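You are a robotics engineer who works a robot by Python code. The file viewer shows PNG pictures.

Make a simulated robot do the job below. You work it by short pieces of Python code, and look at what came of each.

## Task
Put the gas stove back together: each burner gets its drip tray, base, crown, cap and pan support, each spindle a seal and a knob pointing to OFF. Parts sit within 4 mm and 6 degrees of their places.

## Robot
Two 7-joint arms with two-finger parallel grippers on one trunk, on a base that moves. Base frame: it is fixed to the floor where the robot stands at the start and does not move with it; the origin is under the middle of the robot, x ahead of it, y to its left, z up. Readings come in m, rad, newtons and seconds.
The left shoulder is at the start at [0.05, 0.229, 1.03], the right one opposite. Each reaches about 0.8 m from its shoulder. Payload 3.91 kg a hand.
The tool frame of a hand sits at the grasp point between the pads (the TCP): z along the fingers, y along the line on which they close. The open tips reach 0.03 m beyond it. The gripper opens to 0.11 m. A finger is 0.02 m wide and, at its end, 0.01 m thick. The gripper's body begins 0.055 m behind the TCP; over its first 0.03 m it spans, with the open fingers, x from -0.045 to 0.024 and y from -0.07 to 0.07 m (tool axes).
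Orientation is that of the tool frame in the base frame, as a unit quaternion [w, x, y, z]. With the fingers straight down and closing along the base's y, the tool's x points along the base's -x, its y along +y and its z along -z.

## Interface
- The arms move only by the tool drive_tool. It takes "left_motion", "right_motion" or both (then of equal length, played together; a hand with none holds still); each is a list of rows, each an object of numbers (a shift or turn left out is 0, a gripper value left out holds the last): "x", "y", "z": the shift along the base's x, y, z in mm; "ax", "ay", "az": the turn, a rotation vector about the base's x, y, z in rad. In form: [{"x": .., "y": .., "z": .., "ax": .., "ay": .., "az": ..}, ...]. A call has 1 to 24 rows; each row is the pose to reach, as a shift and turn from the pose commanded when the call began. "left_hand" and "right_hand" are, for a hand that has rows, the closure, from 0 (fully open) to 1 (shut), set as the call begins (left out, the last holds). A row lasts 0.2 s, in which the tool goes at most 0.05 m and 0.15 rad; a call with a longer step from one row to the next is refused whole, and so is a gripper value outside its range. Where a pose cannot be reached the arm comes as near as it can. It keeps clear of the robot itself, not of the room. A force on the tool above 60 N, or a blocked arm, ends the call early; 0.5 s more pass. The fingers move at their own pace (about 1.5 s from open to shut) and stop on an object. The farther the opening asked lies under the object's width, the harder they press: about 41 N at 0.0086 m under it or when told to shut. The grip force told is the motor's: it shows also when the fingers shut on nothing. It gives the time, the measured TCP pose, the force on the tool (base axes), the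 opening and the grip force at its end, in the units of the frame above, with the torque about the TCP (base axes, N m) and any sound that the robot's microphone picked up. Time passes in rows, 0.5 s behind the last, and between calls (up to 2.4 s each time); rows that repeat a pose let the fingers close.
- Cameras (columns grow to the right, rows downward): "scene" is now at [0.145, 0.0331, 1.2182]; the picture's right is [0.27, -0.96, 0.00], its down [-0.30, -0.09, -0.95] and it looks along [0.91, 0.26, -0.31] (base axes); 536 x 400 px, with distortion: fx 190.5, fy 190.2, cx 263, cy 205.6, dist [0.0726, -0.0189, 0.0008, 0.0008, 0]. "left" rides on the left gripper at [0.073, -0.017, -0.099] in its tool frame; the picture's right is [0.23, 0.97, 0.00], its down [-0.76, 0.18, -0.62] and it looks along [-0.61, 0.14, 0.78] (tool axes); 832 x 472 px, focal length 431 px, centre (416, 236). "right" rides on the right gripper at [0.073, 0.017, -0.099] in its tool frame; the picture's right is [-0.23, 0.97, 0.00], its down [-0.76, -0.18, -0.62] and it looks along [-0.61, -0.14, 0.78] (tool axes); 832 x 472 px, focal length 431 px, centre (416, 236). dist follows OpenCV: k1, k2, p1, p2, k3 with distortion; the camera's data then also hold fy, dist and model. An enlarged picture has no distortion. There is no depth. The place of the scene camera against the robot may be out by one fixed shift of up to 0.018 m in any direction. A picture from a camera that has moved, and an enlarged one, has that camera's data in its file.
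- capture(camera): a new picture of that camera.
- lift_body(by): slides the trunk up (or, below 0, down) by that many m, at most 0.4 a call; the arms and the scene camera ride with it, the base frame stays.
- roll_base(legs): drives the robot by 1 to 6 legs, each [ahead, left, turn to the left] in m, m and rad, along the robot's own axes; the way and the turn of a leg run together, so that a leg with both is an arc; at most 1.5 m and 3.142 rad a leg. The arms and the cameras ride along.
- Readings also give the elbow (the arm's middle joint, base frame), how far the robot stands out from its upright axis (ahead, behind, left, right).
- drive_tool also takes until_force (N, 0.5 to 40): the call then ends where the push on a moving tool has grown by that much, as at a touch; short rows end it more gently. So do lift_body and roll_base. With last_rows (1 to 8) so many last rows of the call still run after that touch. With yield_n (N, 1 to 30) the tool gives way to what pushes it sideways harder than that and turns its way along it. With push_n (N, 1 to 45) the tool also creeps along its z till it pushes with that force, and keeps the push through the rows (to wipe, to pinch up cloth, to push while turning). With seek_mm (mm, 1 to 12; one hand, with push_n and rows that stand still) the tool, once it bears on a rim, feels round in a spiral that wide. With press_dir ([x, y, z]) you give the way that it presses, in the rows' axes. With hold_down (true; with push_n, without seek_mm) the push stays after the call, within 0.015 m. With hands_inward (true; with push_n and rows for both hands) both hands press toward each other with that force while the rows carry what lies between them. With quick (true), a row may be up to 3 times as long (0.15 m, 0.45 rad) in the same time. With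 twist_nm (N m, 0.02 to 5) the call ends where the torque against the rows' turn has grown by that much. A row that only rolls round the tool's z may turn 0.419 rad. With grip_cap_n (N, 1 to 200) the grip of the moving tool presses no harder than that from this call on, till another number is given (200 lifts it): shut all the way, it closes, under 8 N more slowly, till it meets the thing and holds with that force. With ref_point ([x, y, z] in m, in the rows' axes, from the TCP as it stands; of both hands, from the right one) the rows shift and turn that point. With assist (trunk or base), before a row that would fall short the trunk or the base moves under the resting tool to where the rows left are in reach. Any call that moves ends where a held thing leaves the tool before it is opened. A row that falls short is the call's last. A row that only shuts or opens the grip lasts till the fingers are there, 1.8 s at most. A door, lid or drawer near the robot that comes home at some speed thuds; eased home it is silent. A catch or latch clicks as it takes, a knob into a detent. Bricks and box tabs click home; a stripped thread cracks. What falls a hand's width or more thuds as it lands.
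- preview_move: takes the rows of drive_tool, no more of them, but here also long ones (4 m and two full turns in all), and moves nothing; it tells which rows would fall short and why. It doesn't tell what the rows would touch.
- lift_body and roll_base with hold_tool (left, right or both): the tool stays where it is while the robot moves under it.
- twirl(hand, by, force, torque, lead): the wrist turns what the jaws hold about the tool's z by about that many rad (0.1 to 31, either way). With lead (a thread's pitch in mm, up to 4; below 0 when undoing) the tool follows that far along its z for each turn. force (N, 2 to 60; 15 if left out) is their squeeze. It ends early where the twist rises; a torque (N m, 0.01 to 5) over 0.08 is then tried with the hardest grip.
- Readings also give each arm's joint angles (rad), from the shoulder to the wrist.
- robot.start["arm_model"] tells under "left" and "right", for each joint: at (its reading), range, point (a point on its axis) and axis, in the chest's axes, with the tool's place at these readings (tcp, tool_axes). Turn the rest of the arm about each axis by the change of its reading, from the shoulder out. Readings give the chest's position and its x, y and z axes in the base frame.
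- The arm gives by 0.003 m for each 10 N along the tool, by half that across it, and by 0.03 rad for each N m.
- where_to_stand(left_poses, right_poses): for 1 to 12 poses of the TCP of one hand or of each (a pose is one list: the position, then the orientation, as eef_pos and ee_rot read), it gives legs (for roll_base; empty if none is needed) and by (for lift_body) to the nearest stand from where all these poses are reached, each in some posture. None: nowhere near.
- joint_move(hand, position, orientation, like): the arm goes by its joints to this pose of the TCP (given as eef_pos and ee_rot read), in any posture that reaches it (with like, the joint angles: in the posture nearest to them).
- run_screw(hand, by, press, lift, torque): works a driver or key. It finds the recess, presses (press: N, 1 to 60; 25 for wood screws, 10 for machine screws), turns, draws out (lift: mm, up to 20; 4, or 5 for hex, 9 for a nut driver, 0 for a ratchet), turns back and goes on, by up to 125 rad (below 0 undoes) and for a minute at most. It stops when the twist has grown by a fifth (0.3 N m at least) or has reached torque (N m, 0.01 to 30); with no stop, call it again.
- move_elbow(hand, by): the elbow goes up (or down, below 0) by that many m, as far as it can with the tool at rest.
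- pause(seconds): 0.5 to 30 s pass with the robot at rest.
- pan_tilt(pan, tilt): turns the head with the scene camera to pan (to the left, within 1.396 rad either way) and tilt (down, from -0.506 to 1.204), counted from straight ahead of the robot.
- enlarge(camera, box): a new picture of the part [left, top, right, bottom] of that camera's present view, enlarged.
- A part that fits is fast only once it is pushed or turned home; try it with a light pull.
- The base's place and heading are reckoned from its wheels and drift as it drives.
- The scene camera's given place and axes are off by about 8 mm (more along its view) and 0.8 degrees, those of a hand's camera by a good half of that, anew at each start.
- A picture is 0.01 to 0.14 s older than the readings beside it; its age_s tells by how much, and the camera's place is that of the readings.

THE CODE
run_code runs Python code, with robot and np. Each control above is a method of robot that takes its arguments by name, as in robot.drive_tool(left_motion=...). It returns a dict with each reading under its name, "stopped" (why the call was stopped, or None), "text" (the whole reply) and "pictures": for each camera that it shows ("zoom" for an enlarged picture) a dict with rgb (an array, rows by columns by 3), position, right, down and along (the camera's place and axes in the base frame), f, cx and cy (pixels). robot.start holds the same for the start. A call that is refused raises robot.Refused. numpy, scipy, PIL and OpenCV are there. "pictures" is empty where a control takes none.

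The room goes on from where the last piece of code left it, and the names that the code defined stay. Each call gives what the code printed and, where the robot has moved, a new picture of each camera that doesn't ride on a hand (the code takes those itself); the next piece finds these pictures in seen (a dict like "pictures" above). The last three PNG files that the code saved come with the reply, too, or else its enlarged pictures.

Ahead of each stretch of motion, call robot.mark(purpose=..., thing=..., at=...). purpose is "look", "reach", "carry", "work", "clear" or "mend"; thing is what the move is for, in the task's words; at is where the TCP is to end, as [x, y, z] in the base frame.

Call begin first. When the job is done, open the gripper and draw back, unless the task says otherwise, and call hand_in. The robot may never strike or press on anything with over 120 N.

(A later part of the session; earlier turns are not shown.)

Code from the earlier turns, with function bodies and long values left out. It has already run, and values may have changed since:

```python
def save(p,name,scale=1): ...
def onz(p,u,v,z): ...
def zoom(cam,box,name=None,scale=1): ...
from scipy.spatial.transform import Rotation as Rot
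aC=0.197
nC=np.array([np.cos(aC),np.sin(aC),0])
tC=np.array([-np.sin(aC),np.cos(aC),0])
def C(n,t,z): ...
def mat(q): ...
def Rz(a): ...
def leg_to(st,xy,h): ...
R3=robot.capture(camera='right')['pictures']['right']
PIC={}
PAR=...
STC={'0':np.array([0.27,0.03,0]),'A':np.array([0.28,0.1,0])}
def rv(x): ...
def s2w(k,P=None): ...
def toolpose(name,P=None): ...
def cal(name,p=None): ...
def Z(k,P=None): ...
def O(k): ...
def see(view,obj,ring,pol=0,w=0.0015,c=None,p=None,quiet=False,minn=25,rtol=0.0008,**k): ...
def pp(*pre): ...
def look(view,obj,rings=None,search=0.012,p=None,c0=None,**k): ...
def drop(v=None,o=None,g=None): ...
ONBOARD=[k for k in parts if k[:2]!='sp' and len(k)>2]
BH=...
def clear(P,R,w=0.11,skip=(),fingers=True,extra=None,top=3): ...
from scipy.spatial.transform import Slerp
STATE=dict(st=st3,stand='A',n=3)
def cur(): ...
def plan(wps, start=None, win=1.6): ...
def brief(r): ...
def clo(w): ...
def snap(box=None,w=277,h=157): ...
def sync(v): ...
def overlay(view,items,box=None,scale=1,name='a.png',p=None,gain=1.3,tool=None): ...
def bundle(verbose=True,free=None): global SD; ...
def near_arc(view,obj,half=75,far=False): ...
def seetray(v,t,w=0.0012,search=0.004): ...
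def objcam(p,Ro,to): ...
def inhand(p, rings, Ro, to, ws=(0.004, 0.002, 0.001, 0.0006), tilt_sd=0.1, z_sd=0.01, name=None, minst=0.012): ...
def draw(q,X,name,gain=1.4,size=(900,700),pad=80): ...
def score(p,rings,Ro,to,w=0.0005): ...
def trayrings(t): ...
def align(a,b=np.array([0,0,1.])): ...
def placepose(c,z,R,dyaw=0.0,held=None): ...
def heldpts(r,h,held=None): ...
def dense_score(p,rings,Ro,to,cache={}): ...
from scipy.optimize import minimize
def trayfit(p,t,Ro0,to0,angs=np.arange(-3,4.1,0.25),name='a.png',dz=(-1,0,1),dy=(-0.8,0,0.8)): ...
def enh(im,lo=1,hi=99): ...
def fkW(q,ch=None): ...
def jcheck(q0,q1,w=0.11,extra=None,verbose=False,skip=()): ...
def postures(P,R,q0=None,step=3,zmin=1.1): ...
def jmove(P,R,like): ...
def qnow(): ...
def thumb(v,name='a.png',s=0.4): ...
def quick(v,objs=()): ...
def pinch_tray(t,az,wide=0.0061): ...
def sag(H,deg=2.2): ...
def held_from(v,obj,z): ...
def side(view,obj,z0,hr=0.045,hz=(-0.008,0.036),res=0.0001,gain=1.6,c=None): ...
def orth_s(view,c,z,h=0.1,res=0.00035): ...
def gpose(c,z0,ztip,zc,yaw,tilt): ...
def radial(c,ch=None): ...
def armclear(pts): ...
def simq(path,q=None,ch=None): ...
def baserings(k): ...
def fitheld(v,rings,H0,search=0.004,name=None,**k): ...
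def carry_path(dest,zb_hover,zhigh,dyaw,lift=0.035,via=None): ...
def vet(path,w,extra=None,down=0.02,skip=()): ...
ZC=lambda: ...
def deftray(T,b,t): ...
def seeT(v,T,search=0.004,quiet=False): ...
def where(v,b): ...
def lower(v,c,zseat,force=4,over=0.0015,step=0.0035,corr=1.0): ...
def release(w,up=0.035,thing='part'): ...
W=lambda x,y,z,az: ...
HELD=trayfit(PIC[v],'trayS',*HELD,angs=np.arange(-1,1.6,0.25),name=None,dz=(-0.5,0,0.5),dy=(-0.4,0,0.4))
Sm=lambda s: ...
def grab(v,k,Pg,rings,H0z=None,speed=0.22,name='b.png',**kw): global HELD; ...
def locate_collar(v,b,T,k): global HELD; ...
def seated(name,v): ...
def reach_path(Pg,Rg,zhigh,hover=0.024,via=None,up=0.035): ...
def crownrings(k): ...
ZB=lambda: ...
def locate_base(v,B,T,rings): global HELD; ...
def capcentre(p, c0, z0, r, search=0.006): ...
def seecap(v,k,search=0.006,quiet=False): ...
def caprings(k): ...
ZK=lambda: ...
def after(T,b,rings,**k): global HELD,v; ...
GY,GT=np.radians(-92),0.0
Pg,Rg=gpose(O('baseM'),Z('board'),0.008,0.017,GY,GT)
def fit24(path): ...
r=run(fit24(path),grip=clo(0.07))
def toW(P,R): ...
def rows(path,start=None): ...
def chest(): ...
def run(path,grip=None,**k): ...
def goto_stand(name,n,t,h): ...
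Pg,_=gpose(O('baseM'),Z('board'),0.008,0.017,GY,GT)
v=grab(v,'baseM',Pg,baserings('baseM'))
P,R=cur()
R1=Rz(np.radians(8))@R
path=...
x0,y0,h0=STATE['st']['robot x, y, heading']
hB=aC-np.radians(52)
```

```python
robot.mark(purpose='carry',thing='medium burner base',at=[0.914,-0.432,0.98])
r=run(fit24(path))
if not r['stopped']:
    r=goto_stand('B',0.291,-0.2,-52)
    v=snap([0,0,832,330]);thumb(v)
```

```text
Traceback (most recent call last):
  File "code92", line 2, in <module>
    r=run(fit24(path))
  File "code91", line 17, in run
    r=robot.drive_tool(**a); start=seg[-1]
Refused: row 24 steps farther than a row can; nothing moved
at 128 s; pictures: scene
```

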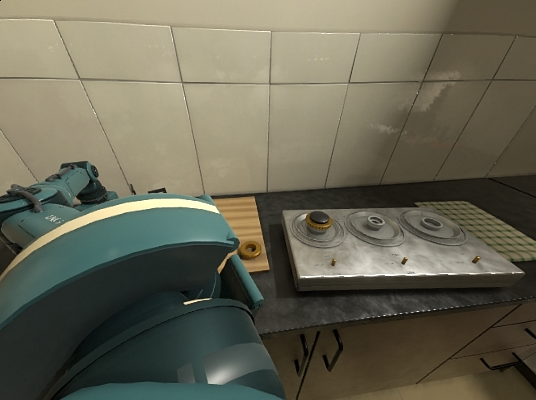

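```python
r=run(path[:24])
if not r['stopped']:
    r=goto_stand('B',0.291,-0.2,-52)
    v=snap([0,0,832,330]);thumb(v)
```

```text
t 129.7 pos [0.8737 0.5736 1.1056] F [1.1, -0.3, -0.9] w 0.0 gf 30.3 q [ 1.36  2.31 -1.24  1.    1.59 -1.79 -1.89] ez 1.23 cz 1.183 off [ 49.1 779.1  33.6] [  -1.    1. -139.]
   >> stopped in row 8 (left hand): the held thing left the tool; the commanded pose is now the measured one
at 130 s; pictures: scene
```

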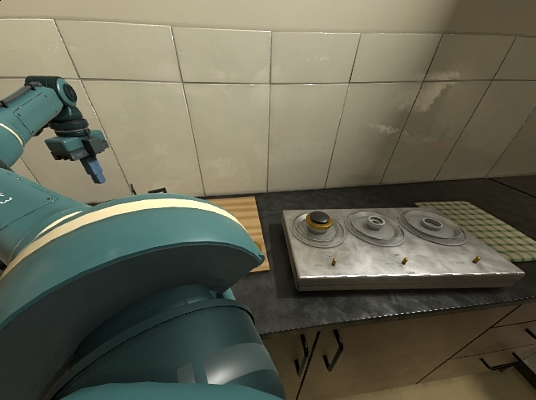

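```python
print(r['text'])
v=snap([0,0,832,400]);thumb(v,s=0.55)
z=zoom('scene',[40,120,290,290],'b.png',1.5)
```

```text
t: 129.7
left_eef_pos: [0.8737, 0.5736, 1.1056]
left_ee_rot: [0.0, 0.719, 0.695, 0.001]
left_force: [1.1, -0.3, -0.9]
left_torque: [0.02, 0.01, -0.04]
left_gripper_width: 0.0
left_gripper_force: 30.3
left_joint angles: [1.361, 2.306, -1.237, 1.002, 1.592, -1.792, -1.892]
left_elbow: [0.5985, 0.4757, 1.2312]
right_eef_pos: [0.4084, -0.2968, 1.3568]
right_ee_rot: [0.0, 0.477, 0.879, 0.0]
right_force: [0.4, -1.1, -0.9]
right_torque: [0.01, 0.02, -0.01]
right_gripper_width: 0.1099
right_gripper_force: 0.1
right_joint angles: [2.445, 0.365, -1.696, 1.23, -0.831, 2.004, -2.159]
right_elbow: [0.1402, -0.2815, 1.4077]
left joints allow a turn about the tool's z of: [1.047, -4.887]
trunk travel left (down, up): [-0.403, 0.1]
robot x, y, heading: [0.2785, 0.0973, -0.992]
stands out: [0.45, 0.295, 0.818, 0.387]
chest position: [0.2783, 0.0992, 1.1835]
chest axes: [[0.5464, -0.8375, 0.0002], [0.8375, 0.5464, -0.0003], [0.0001, 0.0003, 1.0]]
head pan, tilt: [1.051, 0.599]
stopped in row 8 (left hand): the held thing left the tool; the commanded pose is now the measured one
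view L41 (1201, 2499, 3)
at 130 s; pictures: a.png, b.png
```

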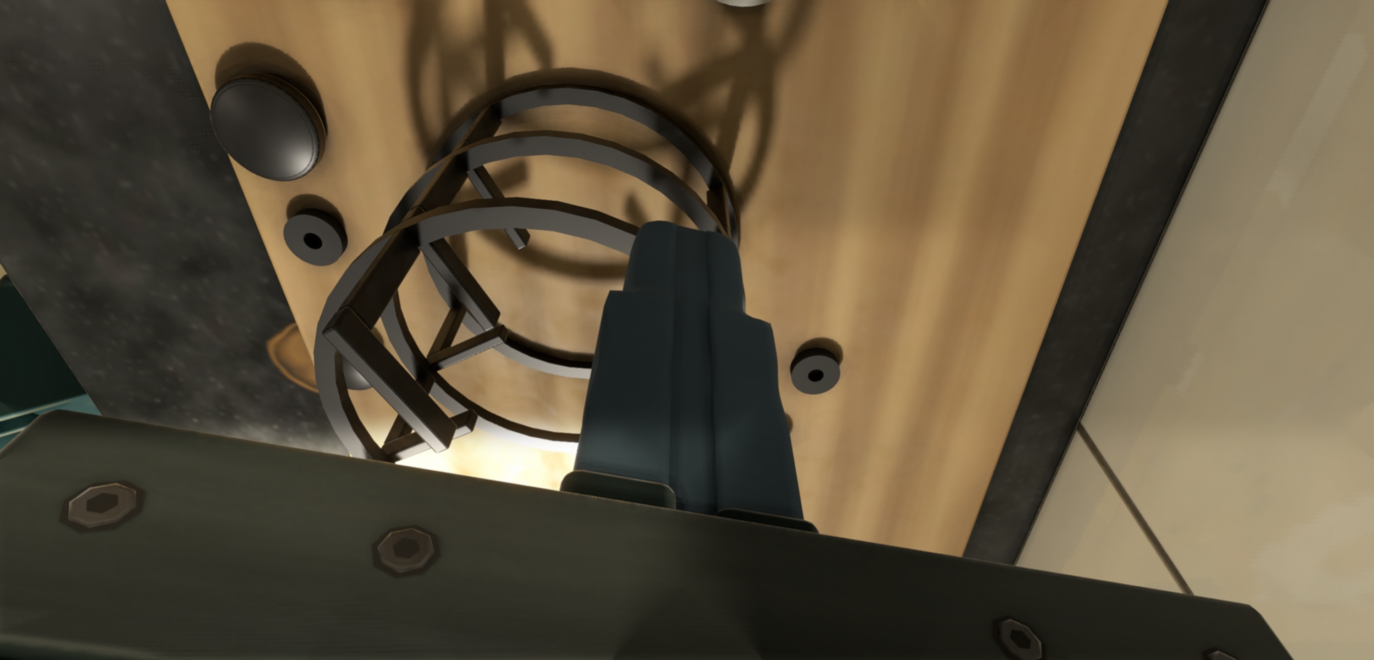

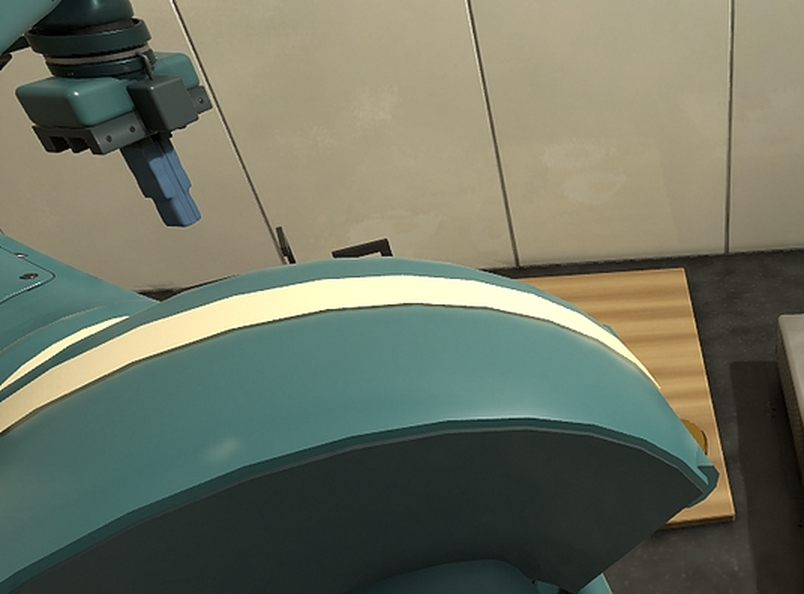

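```python
p=cal(v)
for u,v_ in ((745,7),(715,0),(772,0)): print(onz(p,u/.55,v_/.55,Z('board')+0.024))
print(O('baseM'))
z=zoom('left',[400,0,500,40]);save(z,'a.png')
overlay('L40',[(O('baseM'),Z('board')+0.024,0.029),(O('baseM'),Z('board')+0.010,0.029)],name='b.png',box=[400,100,1600,1000],scale=0.9)
```

```text
[0.8938 0.5946 0.8961]
[0.8819 0.5947 0.8961]
[0.9034 0.599  0.8961]
[0.8776 0.6242]
at 130 s; pictures: a.png, b.png
```

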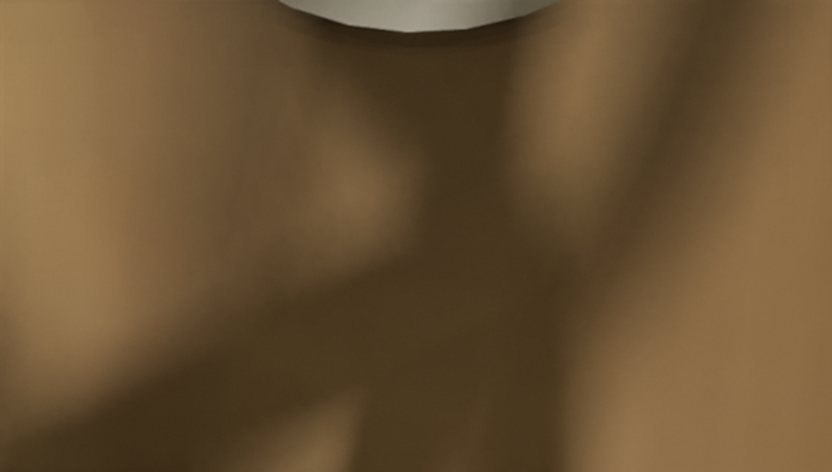

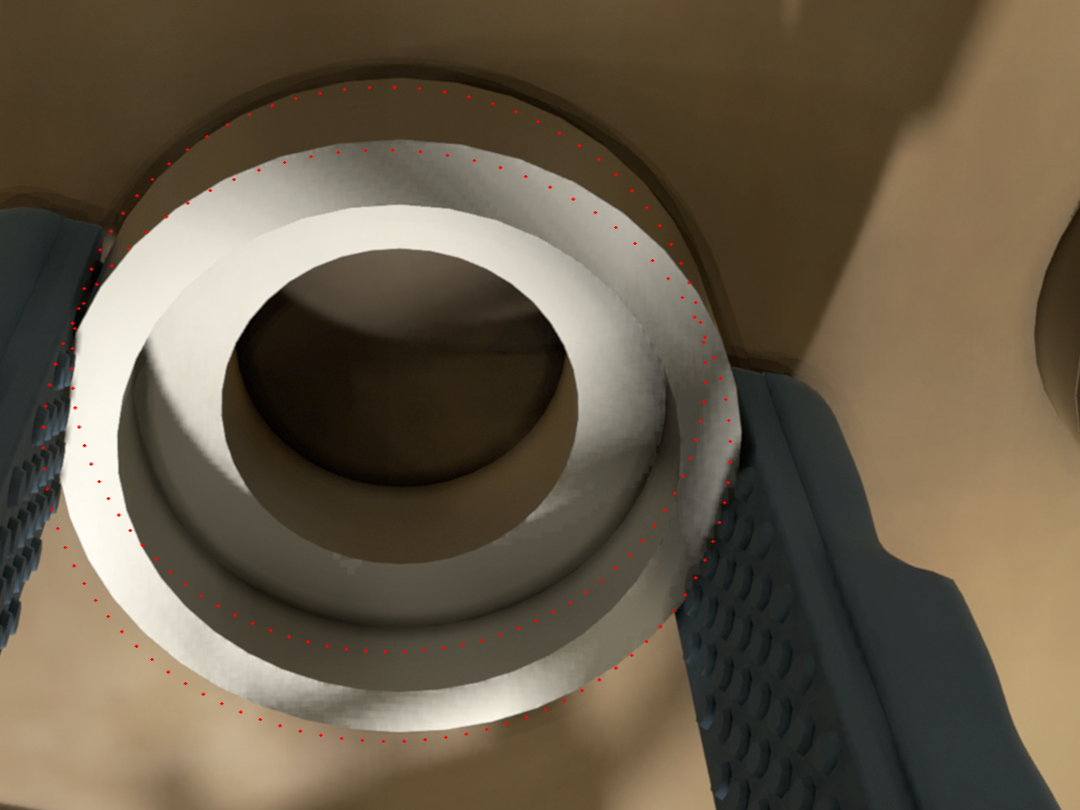

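```python
ONBOARD.append('baseM');drop(o='baseM');PAR['o:baseM'][:]=[886,622]
STATE['pose']=toolpose(v)[::-1];P,R=cur()
Pg,Rg=gpose(O('baseM'),Z('board'),0.006,0.017,GY,GT)
path=plan([(Pg+[0,0.002,0.17],Rg,0.8),(Pg+[0,0.002,0.07],Rg,0.8),(Pg+[0,0,0.05],Rg,0.3)],win=1.3)
if vet(path,0.07,down=0.05):
    robot.mark(purpose='mend',thing='medium burner base',at=[float(x) for x in Pg])
    r=run(path,grip=clo(0.07))
    v=snap([0,0,832,330]);thumb(v,s=0.5)
    fs=look(v,'baseM',search=0.012)
```

```text
7 rows; nearest [('knobB', (28, 7)), ('supp', (29, 7)), ('baseM', (33, 7)), ('board', (56, 7)), ('knobC', (108, 4))]
model: end q [ 1.79  2.16 -1.85  0.63  1.58 -1.42 -2.13] margin 0.25 q4 0.63..0.93 elbow low 1.14 end 1.14 err 0.000 ('supp', 22)
preview: every row is in reach
t 131.5 pos [0.8853 0.6238 0.9561] F [0.6, 0.7, -1.0] w 0.0699 gf 0.1 q [ 1.72  2.17 -1.64  0.66  1.48 -1.54 -2.12] ez 1.16 cz 1.183 off [-0.7  1.8 -2. ] [-1. -1.  1.]
view L42 (991, 2499, 3)
L42 baseM out d [1.05 1.12] dr -0.12 n 119 rms 0.04
L42 baseM in d [1.06 1.15] dr -0.11 n 102 rms 0.05
at 131 s; pictures: scene, a.png
```

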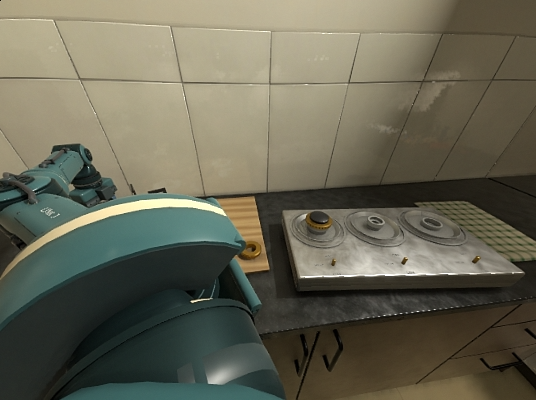

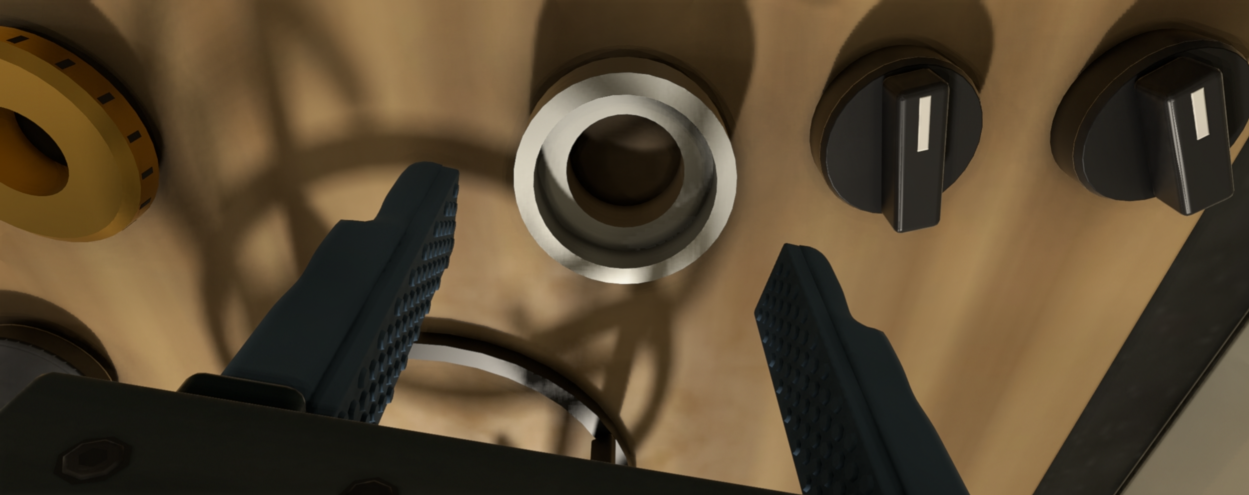

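```python
PAR['o:baseM'][:]=fs[0]['c']*1e3;quick(v,['baseM']);print(O('baseM'))
Pg,_=gpose(O('baseM'),Z('board'),0.0065,0.017,GY,GT);print(clear(Pg,Rg,0.07,skip=('baseM','board')))
v=grab(v,'baseM',Pg,baserings('baseM'),speed=0.35,grip_cap_n=20)
P,R=cur()
r=run(plan([(P+[0,0,0.02],R,0.2)],win=1.0))
v=snap([200,30,680,330],208,118);H1=fitheld(v,baserings('baseM'),HELD,search=0.003,tilt_sd=0.03,z_sd=0.001,name='b.png')
```

```text
[0.8871 0.6228]
[('knobB', 9), ('supp', 30), ('knobC', 64)]
t 133.9 pos [0.8888 0.6217 0.9107] F [-0.4, -0.6, -0.3] w 0.0699 gf 0.1 q [ 1.86  2.15 -1.77  0.6   1.45 -1.46 -2.14] ez 1.13 cz 1.183 off [ 1.7 -1.1  2.1] [-0. -1. -1.]
t 135.1 pos [0.8885 0.622  0.9108] F [0.0, -0.5, -0.3] w 0.0562 gf 19.3 q [ 1.86  2.15 -1.77  0.6   1.45 -1.46 -2.14] ez 1.14 cz 1.183 off [ 1.2 -0.7  2. ] [ 3. -1. -1.]
view L43 (1200, 1920, 3)
in hand: shift [-0.07  0.32  0.38] tilt deg [ 0.01 -0.18] inliers  141/150(-0.01) 126/127(0.02) | at [ 1.82 -0.07 38.99]
t 136.3 pos [0.8889 0.6215 0.9298] F [0.6, -0.4, -0.5] w 0.0562 gf 19.3 q [ 1.8   2.16 -1.71  0.63  1.45 -1.5  -2.13] ez 1.14 cz 1.183 off [ 1.1 -0.9  0.2] [-1. -0. -0.]
view L44 (1200, 1920, 3)
in hand: shift [-0.   -0.04 -0.05] tilt deg [-0.02 -0.01] inliers  141/150(-0.01) 121/123(0.01) | at [ 1.78 -0.07 39.04]
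at 136 s; pictures: scene, b.png
```

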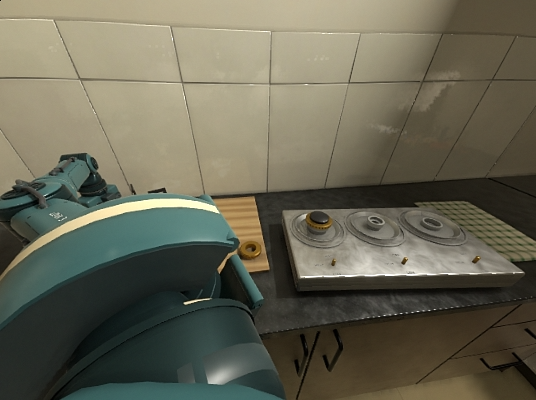

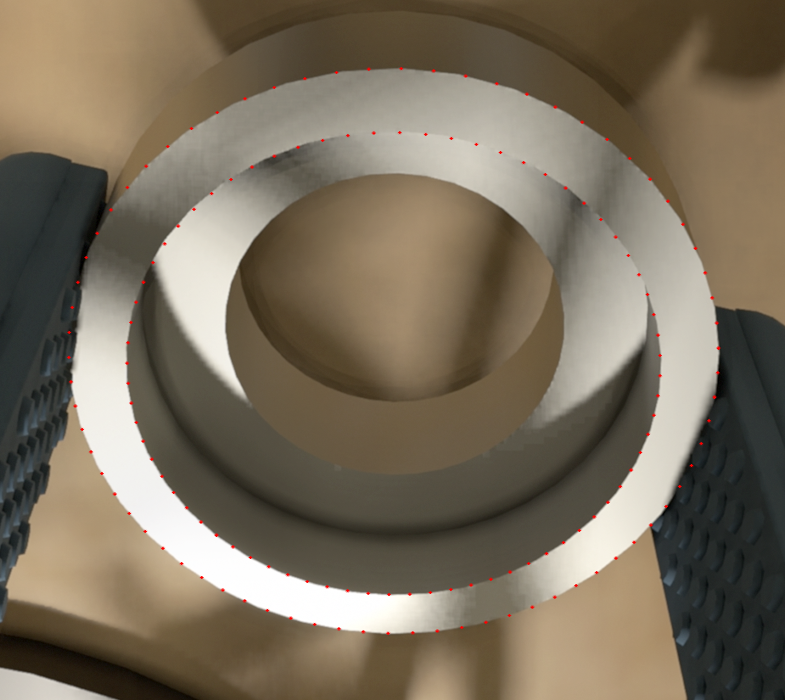

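```python
HELD=H1;P,R=cur();R1=Rz(np.radians(8))@R
path=plan([(P+[0,0,0.03],R,0.5),(P+[-0.004,0.003,0.145],R,0.8),(np.array([0.875,0.575,1.12]),R,0.9),(np.array([0.89,0.30,1.12]),R),(np.array([0.89,0.0,1.10]),R1),(np.array([0.83,-0.19,1.075]),R1,0.9)],win=1.4)
if vet(path,0.058,heldpts(0.029,0.024),down=0):
    robot.mark(purpose='carry',thing='medium burner base',at=[0.914,-0.432,0.98])
    r=run(path)
    if not r['stopped']:
        r=goto_stand('B',0.291,-0.2,-52)
        v=snap([0,0,832,330]);thumb(v)
```

```text
25 rows; nearest [('knobB', (15, 1)), ('supp', (26, 7)), ('board', (27, 1)), ('b1', (58, 23)), ('knobC', (78, 1))]
model: end q [ 1.57  0.78 -1.3   1.32  1.5  -1.83  0.06] margin 0.00 q4 0.65..1.80 elbow low 1.15 end 1.19 err 0.013 ('supp', 42)
preview: every row is in reach
t 142.2 pos [ 0.8293 -0.1891  1.0771] F [-0.2, -1.4, -0.1] w 0.0562 gf 19.7 q [ 1.53  0.78 -1.23  1.33  1.47 -1.87  0.06] ez 1.18 cz 1.184 off [-0.7  0.9  2.1] [ 1.  3. -1.]
leg [ 0.209 -0.121  0.281]
stopped None | pos [0.9418, -0.2651, 1.0767] F [-0.3, 0.2, -1.2] T [0.0, 0.02, -0.01] w 0.0562 gf 19.3
   q [1.534, 0.778, -1.232, 1.326, 1.466, -1.868, 0.054] elbow [0.8309, 0.0016, 1.183] chest [0.3312, -0.1441, 1.1831] t 144.3
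[0.3299, -0.1461, -0.707]
view L45 (991, 2499, 3)
at 144 s; pictures: scene, a.png
```

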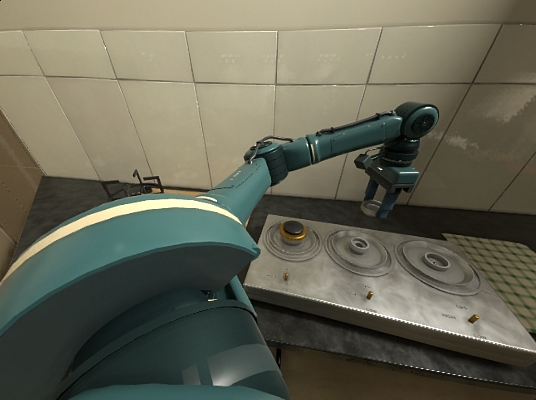

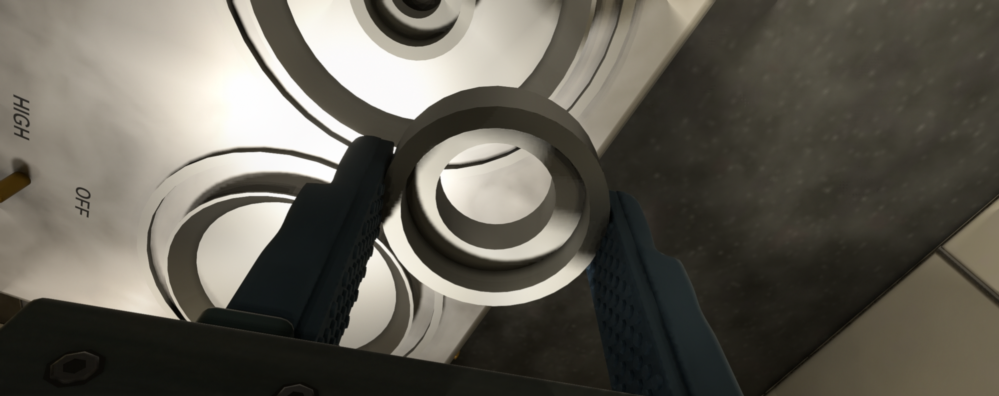

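```python
seeT(v,'T2',search=0.015);look(v,'B2',['in','out'],search=0.015);seeT(v,'T3',search=0.015)
seeT('L26','T3',search=0.004);look('L26','b3',search=0.005)
bundle();pp('st:B','o:T','o:B2','o:b3','v:'+v)
overlay(v,[('T2','floor'),('T2','in'),('T3','floor'),('T3','in'),('B2','in'),('sp3','top')])
sync(v);print(radial(O('b3')),np.degrees(chest()[1]-aC),chest()[0]@nC,chest()[0]@tC)
HELD=fitheld(v,baserings('baseM'),HELD,search=0.002,tilt_sd=0.01,z_sd=0.001)
P,R=cur();Ph,Rp=placepose(O('b3'),ZC()+0.006,R,np.radians(12))
path=plan([(Ph+[0.004,0.025,0.045],Rp,0.9),(Ph+[0,0,0.016],Rp,0.6),(Ph+[0,0,0.005],Rp,0.2),(Ph,Rp,0.08)],win=1.4)
ok=vet(path,0.058,heldpts(0.029,0.024))
```

```text
L45 T2 floor d [ 1.41 -0.75] dr -0.01 n 77 rms 0.04
L45 T2 in d [ 1.47 -0.65] dr -0.21 n 64 rms 0.07
L45 B2 in d [ 1.59 -0.58] dr -0.02 n 51 rms 0.04
L45 B2 out d [ 1.61 -0.65] dr -0.16 n 55 rms 0.02
L45 T3 floor d [2.04 0.9 ] dr 0.07 n 156 rms 0.08
L45 T3 in d [2.03 0.89] dr -0.25 n 145 rms 0.07
L26 T3 floor d [0.98 0.82] dr 0.24 n 149 rms 0.15
L26 T3 in d [1.02 0.22] dr 0.49 n 149 rms 0.13
L26 b3 out d [ 0.1  -0.38] dr 0.13 n 112 rms 0.10
L26 b3 in d [ 0.16 -0.49] dr -0.11 n 111 rms 0.10
hand-eye [-3.63  2.26  0.6   2.33  1.76 -5.98] +- [0.2  0.12 0.34 0.28 0.4  0.48]
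worst [(1.3, ('L8', 'sp1', 'top')), (1.1, ('L4', 'baseL', 'out')), (1.1, ('L14', 'trayM', 'floor')), (1.1, 'cam:right')]
o:b3 [ 913.98 -431.97] +- [0.31 0.44]
o:T1 [873.55 -70.11] +- [0.23 0.22]
o:T3 [ 914.56 -430.98] +- [0.31 0.4 ]
o:T2 [ 894.21 -251.87] +- [0.26 0.29]
o:B2 [ 893.19 -251.54] +- [0.28 0.31]
st:B [-1.6  -0.08  1.65] +- [0.82 1.12 1.4 ]
v:L45 [-0.04 -0.    0.62  0.44  0.19  0.03] +- [0.74 0.74 0.27 0.79 0.9  0.99]
(np.float64(-0.823896662711664), np.float64(0.5856304722838757)) -51.70099847086429 0.2949978718173775 -0.20589851062892298
in hand: shift [-0.03  0.21  0.52] tilt deg [ 0.05 -0.03] inliers  144/150(0.01) 94/101(-0.00) | at [ 1.99 -0.1  38.52]
9 rows; nearest [('b3', (6, 9)), ('stove', (22, 9)), ('b2', (64, 2))]
model: end q [ 1.52  0.22 -1.5   0.69  1.49 -1.57  0.2 ] margin 0.17 q4 0.69..1.29 elbow low 1.17 end 1.17 err 0.000 ('b1', 146)
preview: every row is in reach
at 144 s; pictures: scene, a.png
```

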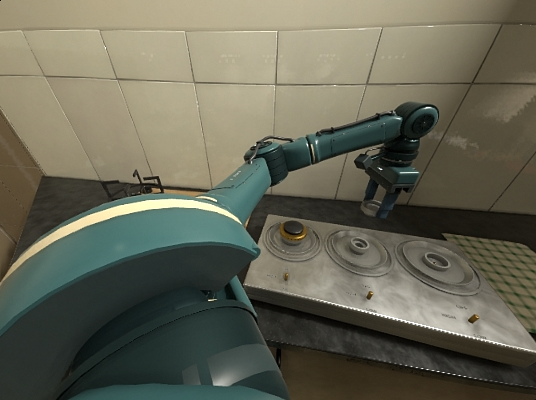

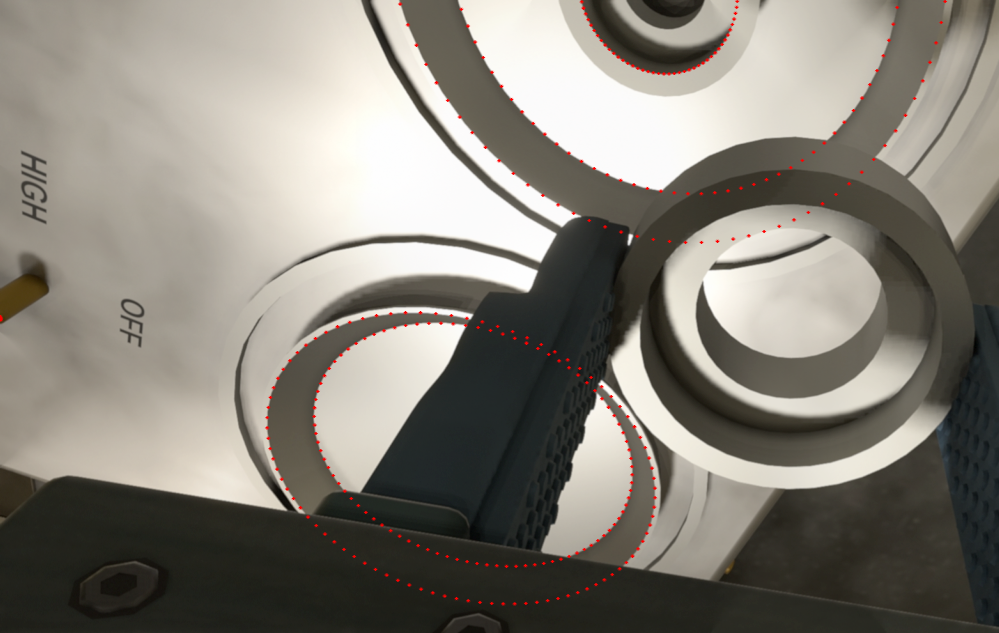

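```python
r=run(path); v=snap([100,0,760,330],208,118)
seeT(v,'T3');quick(v)
see(v,'b3','out',pol=0,arc=near_arc(v,'b3',50),w=0.001,minst=0.004,rtol=0.0006)
quick(v,['T3']);HELD=fitheld(v,baserings('baseM'),HELD,search=0.002,tilt_sd=0.01,z_sd=0.001);where(v,'b3');print((O('T3')-O('b3'))*1e3)
overlay(v,[('b3','out'),('T3','hole')])
```

```text
t 146.4 pos [ 0.9154 -0.4326  0.996 ] F [0.1, -0.6, -0.2] w 0.0562 gf 19.3 q [ 1.48  0.21 -1.28  0.69  1.31 -1.67  0.19] ez 1.16 cz 1.183 off [0.1 0.9 0.5] [1. 3. 2.]
view L46 (1320, 2640, 3)
L46 T3 floor d [0.78 0.11] dr -0.03 n 106 rms 0.07
L46 T3 in d [0.81 0.22] dr -0.07 n 140 rms 0.07
L46 b3 out d [ 0.39 -0.67] dr 0.27 n 57 rms 0.09
in hand: shift [-0.02 -0.05  0.02] tilt deg [-0.11 -0.01] inliers  137/145(-0.03) 123/130(0.05) | at [ 1.94 -0.12 38.5 ]
part - place, mm [-0.92  0.69] bottom z above stove 22.6 tilt [2.  1.5] mrad
[0.5286 1.1123]
at 146 s; pictures: scene, a.png
```

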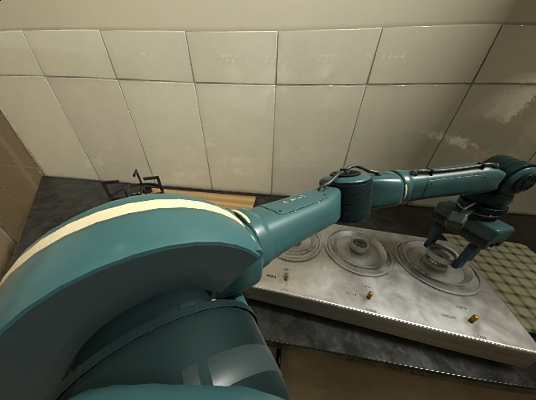

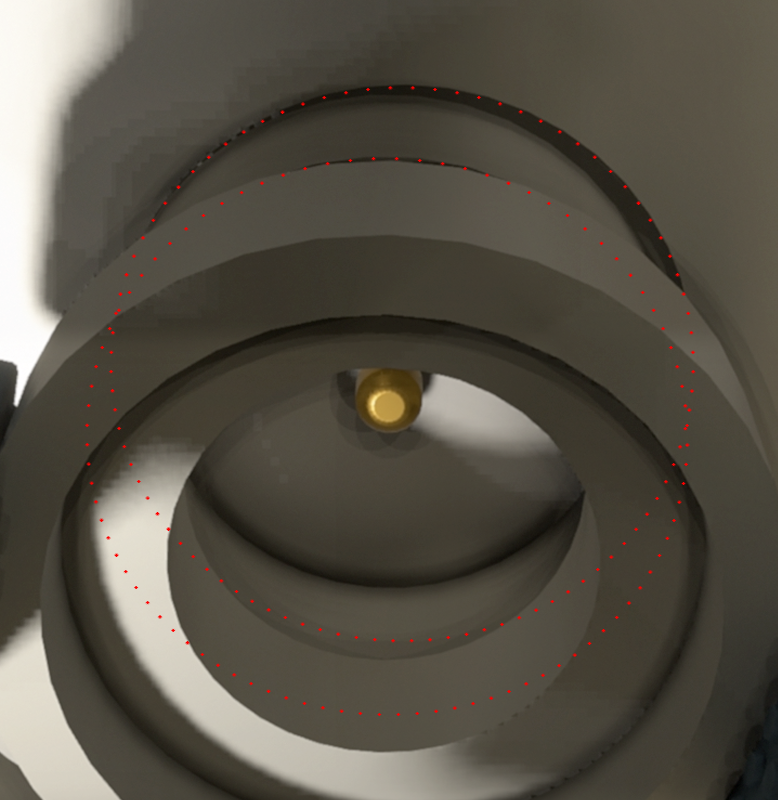

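```python
drop(v,'b3');bundle(False);where(v,'b3');print((O('T3')-O('b3'))*1e3)
r=lower(v,O('b3'),ZC()-0.010,corr=0.8)
after('T3','b3',baserings('baseM'))
```

```text
part - place, mm [-0.71  0.38] bottom z above stove 22.6 tilt [3.  0.2] mrad
[0.5818 0.9948]
t 148.5 pos [ 0.9165 -0.4334  0.9801] F [-0.5, 0.0, -0.1] w 0.0562 gf 19.4 q [ 1.45  0.2  -1.28  0.67  1.29 -1.64  0.18] ez 1.15 cz 1.183 off [1.3 0.1 2.2] [-1. -1. -0.]
   >> stopped in row 6 (left hand): the force on the tool changed by as much as was asked; the commanded pose now lies on the row's line, as far along as the tool got
part bottom above its seat, mm: 0.7
view L47 (1320, 2640, 3)
in hand: shift [-0.03  0.02  0.01] tilt deg [-0.06  0.06] inliers  131/142(-0.05) 114/121(0.06) | at [ 1.96 -0.15 38.5 ]
part - place, mm [0.71 0.19] bottom z above stove 6.3 tilt [1.8 1.5] mrad
at 148 s; pictures: scene, a.png
```

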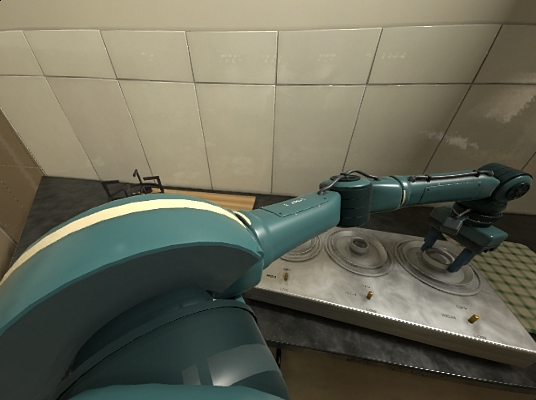

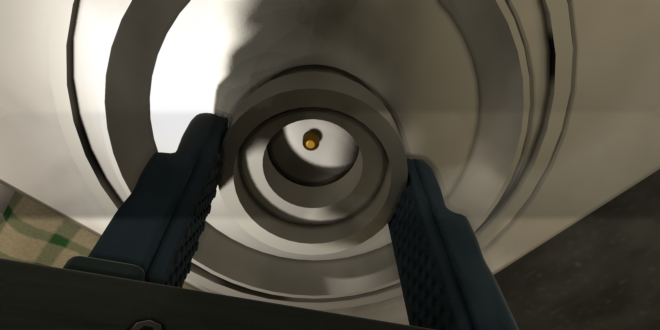

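```python
seated('B3',v);BH['b3']=[(.029,.030),(.069,.014)]
sync(v);GY,GT=np.radians(-5),np.radians(8)
Pg,Rg=gpose(O('crownM'),Z('board'),0.0045,0.0105,GY,GT);print(clear(Pg,Rg,0.08,skip=('crownM','board')))
path=reach_path(Pg,Rg,1.06,via=[(0.91,-0.36,1.055,0.1),(0.86,-0.03,1.06,0.8),(0.82,0.11,1.03,1)])
if vet(path,0.08,down=0.024):
    robot.mark(purpose='reach',thing='medium crown',at=[float(x) for x in Pg])
    r=run(path,grip=clo(0.08))
    v=snap([0,0,832,330]);look(v,'crownM',search=0.006,minst=0.005);bundle();pp('st:B','v:'+v,'r:crownM');thumb(v)
```

```text
[('stove', 55), ('b1', 74), ('b1', 101)]
21 rows; nearest [('b3', (1, 1)), ('crownM', (11, 21)), ('stove', (15, 1)), ('board', (27, 21)), ('b1', (37, 13))]
model: end q [ 1.43  2.2  -1.83  2.17  1.34 -1.1   0.63] margin 0.22 q4 0.67..2.24 elbow low 1.15 end 1.20 err 0.000 ('b1', 135)
preview: every row is in reach
t 153.4 pos [0.8129 0.1418 0.9285] F [0.4, -0.2, -0.5] w 0.0803 gf 0.0 q [ 1.31  2.22 -1.69  2.19  1.42 -1.09  0.63] ez 1.23 cz 1.182 off [-1.9  1.2 -1.8] [ 2. -3.  3.]
view L48 (991, 2499, 3)
L48 crownM in d [-1.69  0.04] dr -0.01 n 102 rms 0.02
L48 crownM flat d [-1.72 -0.02] dr -0.19 n 111 rms 0.05
hand-eye [-3.64  2.23  0.66  2.29  1.73 -6.08] +- [0.19 0.12 0.34 0.28 0.39 0.47]
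worst [(1.3, ('L8', 'sp1', 'top')), (1.1, ('L4', 'baseL', 'out')), (1.1, ('L14', 'trayM', 'floor')), (1.1, 'cam:right')]
r:crownMin [18.05] +- [0.04]
r:crownMflat [30.9] +- [0.08]
st:B [-1.57  0.65  0.13] +- [0.45 0.76 1.12]
v:L48 [ 0.76 -0.04  0.15  0.13 -0.12  0.  ] +- [0.57 0.45 0.35 0.97 0.96 1.  ]
at 153 s; pictures: scene, a.png
```

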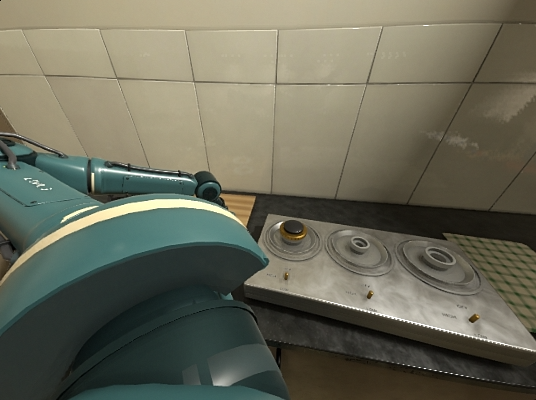

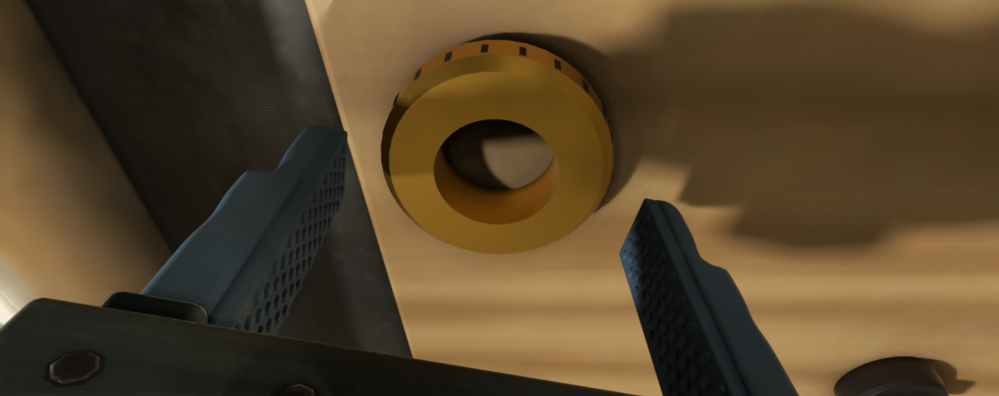

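```python
Pg,_=gpose(O('crownM'),Z('board'),0.0045,0.0105,GY,GT)
v=grab(v,'crownM',Pg,crownrings('crownM'),grip_cap_n=25,name=None)
P,R=cur();Ph,Rp=placepose(O('B3'),ZB()+0.006,R,np.radians(-50)-GY)
S=Slerp([0,1],Rot.from_matrix([R,Rp]));Sm=lambda s:S(s).as_matrix()
path=plan([(P+[0,0,0.035],R,0.5),(np.array([0.825,0.115,1.02]),Sm(0.05),0.9),(np.array([0.85,0.0,1.06]),Sm(0.3)),(np.array([0.90,-0.35,1.055]),Sm(0.95)),(Ph+[0,0.004,0.022],Rp,0.8),(Ph+[0,0,0.005],Rp,0.25),(Ph,Rp,0.08)],win=1.4)
if vet(path,0.068,heldpts(0.034,0.018)):
    robot.mark(purpose='carry',thing='medium crown',at=[float(x) for x in Ph-[0,0,0.012]])
    r=run(path)
    if not r['stopped']:
        v=snap([100,0,760,330],208,118); locate_base(v,'B3','T3',crownrings('crownM'))
```

```text
t 154.8 pos [0.8161 0.1401 0.9064] F [0.1, 0.7, 0.0] w 0.0803 gf 0.0 q [ 1.3   2.19 -1.76  2.17  1.37 -1.02  0.66] ez 1.22 cz 1.182 off [ 1.3 -0.5  0.2] [ 0.  0. -2.]
t 155.9 pos [0.8161 0.1402 0.9064] F [0.3, 0.3, 0.1] w 0.0661 gf 24.4 q [ 1.3   2.19 -1.76  2.17  1.36 -1.02  0.66] ez 1.22 cz 1.182 off [ 1.2 -0.3  0.2] [0. 0. 0.]
view L49 (1200, 1920, 3)
in hand: shift [ 0.1  -0.1  -0.03] tilt deg [-0.01  0.19] inliers  150/150(0.04) 146/149(-0.02) | at [ 2.71 -0.18 34.33]
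21 rows; nearest [('b3', (7, 21)), ('board', (8, 1)), ('stove', (36, 21)), ('b1', (37, 9)), ('b2', (56, 14))]
model: end q [ 1.47  0.36 -1.4   0.98  1.36 -1.5   0.44] margin 0.23 q4 0.98..2.23 elbow low 1.16 end 1.16 err 0.000 ('b1', 124)
preview: every row is in reach
t 160.4 pos [ 0.9147 -0.4303  1.0062] F [-0.1, 0.5, -2.2] w 0.0654 gf 25.7 q [ 1.45  0.36 -1.26  1.    1.26 -1.59  0.43] ez 1.15 cz 1.183 off [ 1.4 -0.3  1. ] [-7. -3. -3.]
view L50 (1320, 2640, 3)
L50 T3 floor d [ 1.77 -0.19] dr 0.01 n 90 rms 0.11
L50 T3 in d [1.65 0.02] dr -0.07 n 95 rms 0.06
L50 B3 low d [-0.11  0.32] dr 0.04 n 113 rms 0.04
L50 B3 out d [ 1.17 -1.47] dr 2.73 n 81 rms 0.08
base moved by [-0.5107  0.4743]
in hand: shift [ 0.42 -0.71 -1.5 ] tilt deg [ 0.04 -0.45] inliers  108/135(0.02) 100/135(-0.02) | at [ 4.3  -0.11 35.61]
part - place, mm [-0.56  0.6 ] bottom z above stove 35.8 tilt [-9.  11.6] mrad
at 160 s; pictures: scene, a.png
```

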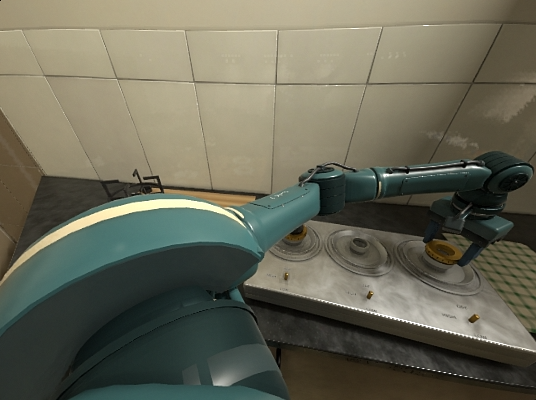

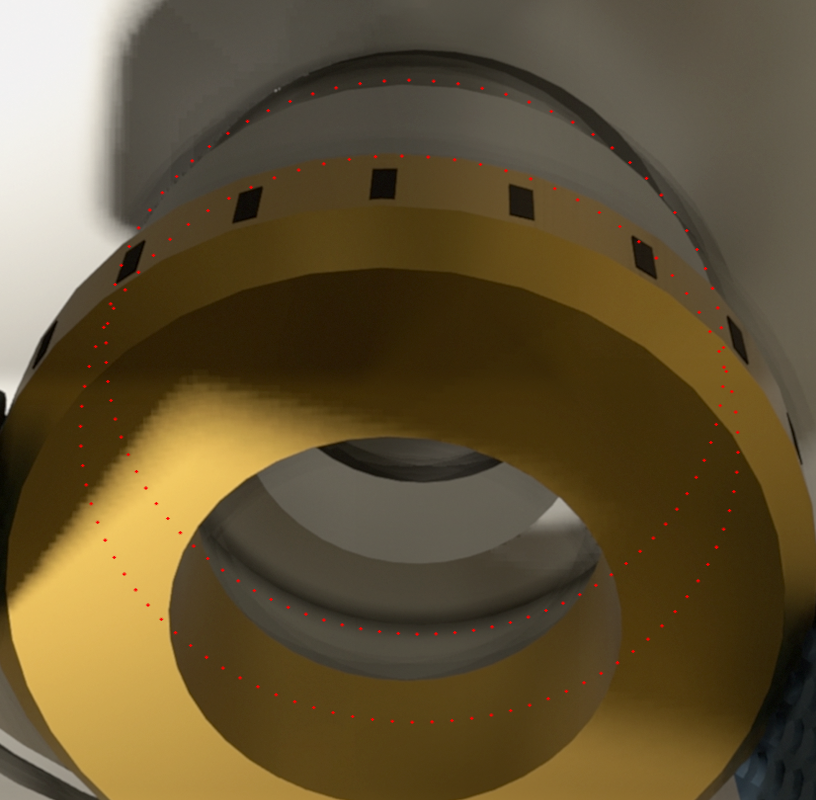

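```python
drop(v,'B3','out');quick(v,['B3'])
def crownrings(k):
    r=float(PAR['r:'+k+'in'][0])*1e-3
    return [(r,Z('crown'),0,None),(float(PAR['r:'+k+'flat'][0])*1e-3,Z('crown'),0,None)]
def fitfree(v,rings,H0,name='b.png',piv=None):
    p=PIC[v]; piv=np.array([0,0,0.024]) if piv is None else piv
    def H_(x):
        Q=rv(np.radians([x[0],x[1],0])); return Q@H0[0],piv+Q@(H0[1]-piv)+np.array(x[2:5])*1e-3
    C_=[np.array([a,b,dx,0,dz]) for a in (-1,0,1) for b in np.arange(-8,8.1,1) for dx in np.arange(-2,2.1,0.5) for dz in (-1,0,1,2)]
    S=[dense_score(p,rings,*H_(x)) for x in C_];out=[]
    for i in np.argsort(S)[::-1][:5]:
        o=minimize(lambda x:-dense_score(p,rings,*H_(x)),C_[i],method='Nelder-Mead',options=dict(initial_simplex=C_[i]+np.vstack([np.zeros(5),0.35*np.eye(5)]),maxfev=400));out.append((-o.fun,o.x))
    out.sort(key=lambda o:-o[0]);print([round(float(o[0]),2) for o in out],np.round(out[0][1],2))
    return inhand(p,rings,*H_(out[0][1]),ws=(0.0005,0.0004),name=name,minst=0.005,tilt_sd=0.1,z_sd=0.01)
HELD=fitfree(v,crownrings('crownM'),HELD);where(v,'B3')
```

```text
[1.8, 1.8, 1.8, 1.8, 1.8] [-0.12 -2.04 -1.6   0.01  2.62]
in hand: shift [-0.16 -0.05  0.19] tilt deg [-0.07  0.16] inliers  150/150(0.04) 145/150(-0.02) | at [ 2.42 -0.13 38.17]
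part - place, mm [ 0.51 -1.  ] bottom z above stove 33.5 tilt [-31.   36.8] mrad
at 160 s; pictures: b.png
```

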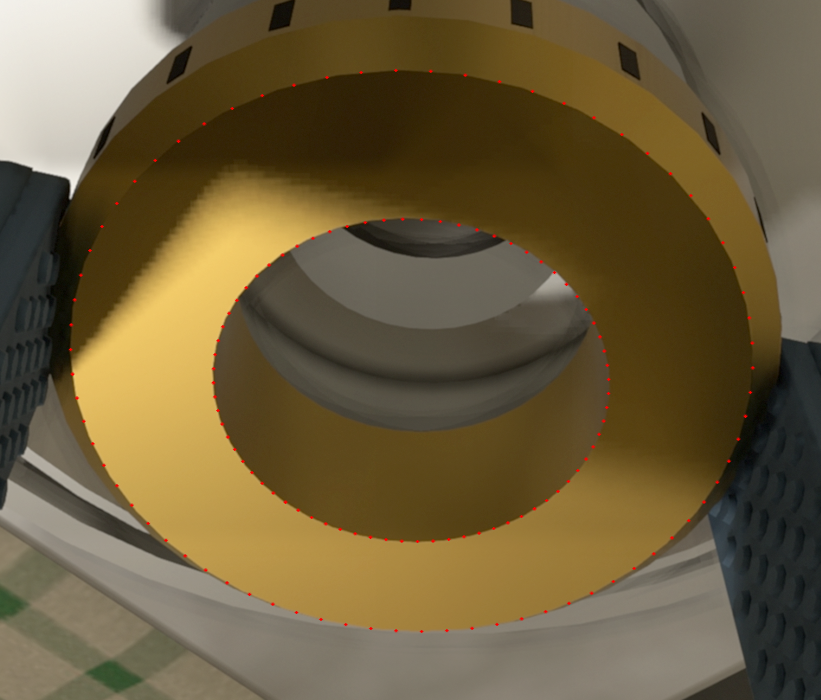

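```python
sync(v);P,R=cur()
P1,R1=placepose(O('B3'),ZB()+0.002,R);P2,_=placepose(O('B3'),ZB()-0.0075,R)
path=[(P+(P1-P)*0.5,rv(0.5*Rot.from_matrix(R1@R.T).as_rotvec())@R),(P1,R1)]+[(P1+(P2-P1)*s,R1) for s in (0.2,0.45,0.75,1)]
r=run(path,until_force=4)
v=snap([100,0,760,330],208,118);seeT(v,'T3',quiet=True);quick(v);HELD=fitfree(v,crownrings('crownM'),HELD,name=None);where(v,'B3');thumb(v,s=0.3)
```

```text
t 162.5 pos [ 0.9144 -0.429   0.9972] F [-0.8, -0.2, 0.5] w 0.0654 gf 25.3 q [ 1.44  0.32 -1.26  0.92  1.27 -1.61  0.39] ez 1.15 cz 1.183 off [0.8 1.2 1.6] [ 2.  0. -1.]
   >> stopped in row 6 (left hand): the force on the tool changed by as much as was asked; the commanded pose now lies on the row's line, as far along as the tool got
view L51 (1320, 2640, 3)
[1.79, 1.79, 1.79, 1.79, 1.79] [-0.05 -0.26 -0.14  0.04  0.24]
in hand: shift [-0.15 -0.02  0.17] tilt deg [0.01 0.11] inliers  150/150(0.05) 146/150(-0.03) | at [ 2.34 -0.12 38.24]
part - place, mm [0.57 0.79] bottom z above stove 24.2 tilt [-2.6 -1.1] mrad
at 162 s; pictures: scene, a.png
```

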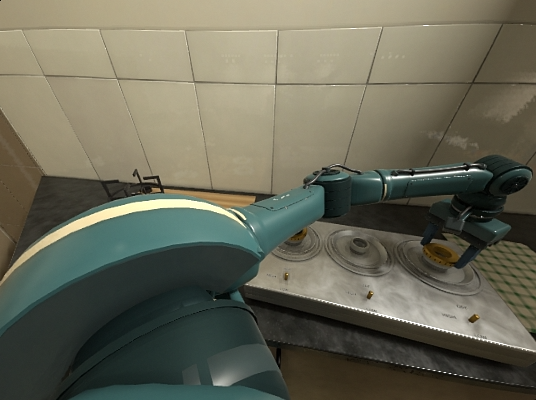

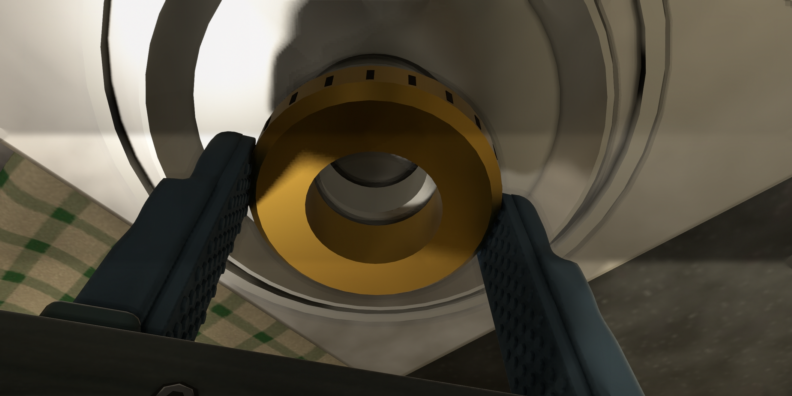

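```python
seated('C3',v);BH['b3']=[(.034,.042),(.069,.014)]
sync(v)
for gy,gt in ((25,18),(35,16),(45,15)):
    GY,GT=np.radians(gy),np.radians(gt)
    Pg,Rg=gpose(O('crownS'),Z('board'),0.0042,0.0105,GY,GT);print(gy,clear(Pg,Rg,0.068,skip=('crownS',)))
    path=reach_path(Pg,Rg,1.06,via=[(0.90,-0.36,1.055,0.05),(0.85,-0.03,1.06,0.55),(0.76,0.2,1.04,0.85),(0.675,0.40,1.0,1),(0.675,0.52,0.985,1),(0.715,0.59,0.965,1)])
    vet(path,0.08,down=0.024)
```

```text
25 [('board', 1), ('supp', 20), ('capM', 39)]
30 rows; nearest [('b3', (4, 1)), ('crownS', (15, 30)), ('supp', (18, 26)), ('board', (25, 30)), ('stove', (32, 1))]
model: end q [ 2.24  2.23 -0.98  0.5   0.61 -1.42 -0.78] margin 0.00 q4 0.50..2.40 elbow low 0.99 end 1.08 err 0.160 ('supp', 69)
preview: left hand would fall short: row 14, 15, 16, 17, 18, 19, 20, 21, 22, 23, 24 (row 14: joint 2, 6 at its end (1 is at the shoulder); short by 0.017 m and 0.017 rad; another posture of the arm reaches the last pose; with assist the robot looks for a place from which the rows are in reach)
35 [('board', 1), ('supp', 21), ('capM', 47)]
30 rows; nearest [('b3', (4, 1)), ('supp', (15, 26)), ('crownS', (15, 30)), ('board', (25, 30)), ('stove', (32, 1))]
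model: end q [ 2.25  2.24 -1.06  0.55  0.6  -1.43 -0.56] margin 0.00 q4 0.55..2.39 elbow low 1.00 end 1.08 err 0.163 ('supp', 57)
preview: left hand would fall short: row 14, 15, 16, 17, 18, 19, 20, 21, 22, 23, 24 (row 14: joint 2, 6 at its end (1 is at the shoulder); short by 0.006 m and 0.0 rad; another posture of the arm reaches the last pose; with assist the robot looks for a place from which the rows are in reach)
45 [('board', 2), ('supp', 21), ('capM', 55)]
30 rows; nearest [('b3', (4, 1)), ('supp', (14, 25)), ('crownS', (15, 30)), ('board', (26, 30)), ('stove', (32, 1))]
model: end q [ 2.25  2.25 -1.13  0.59  0.61 -1.42 -0.33] margin 0.00 q4 0.59..2.38 elbow low 1.01 end 1.08 err 0.163 ('supp', 48)
preview: left hand would fall short: row 15, 16, 17, 18, 19, 20, 21, 22, 23, 24 (row 15: joint 2, 6 at its end (1 is at the shoulder); short by 0.044 m and 0.052 rad; another posture of the arm reaches the last pose; with assist the robot looks for a place from which the rows are in reach)
at 162 s; pictures: scene
```

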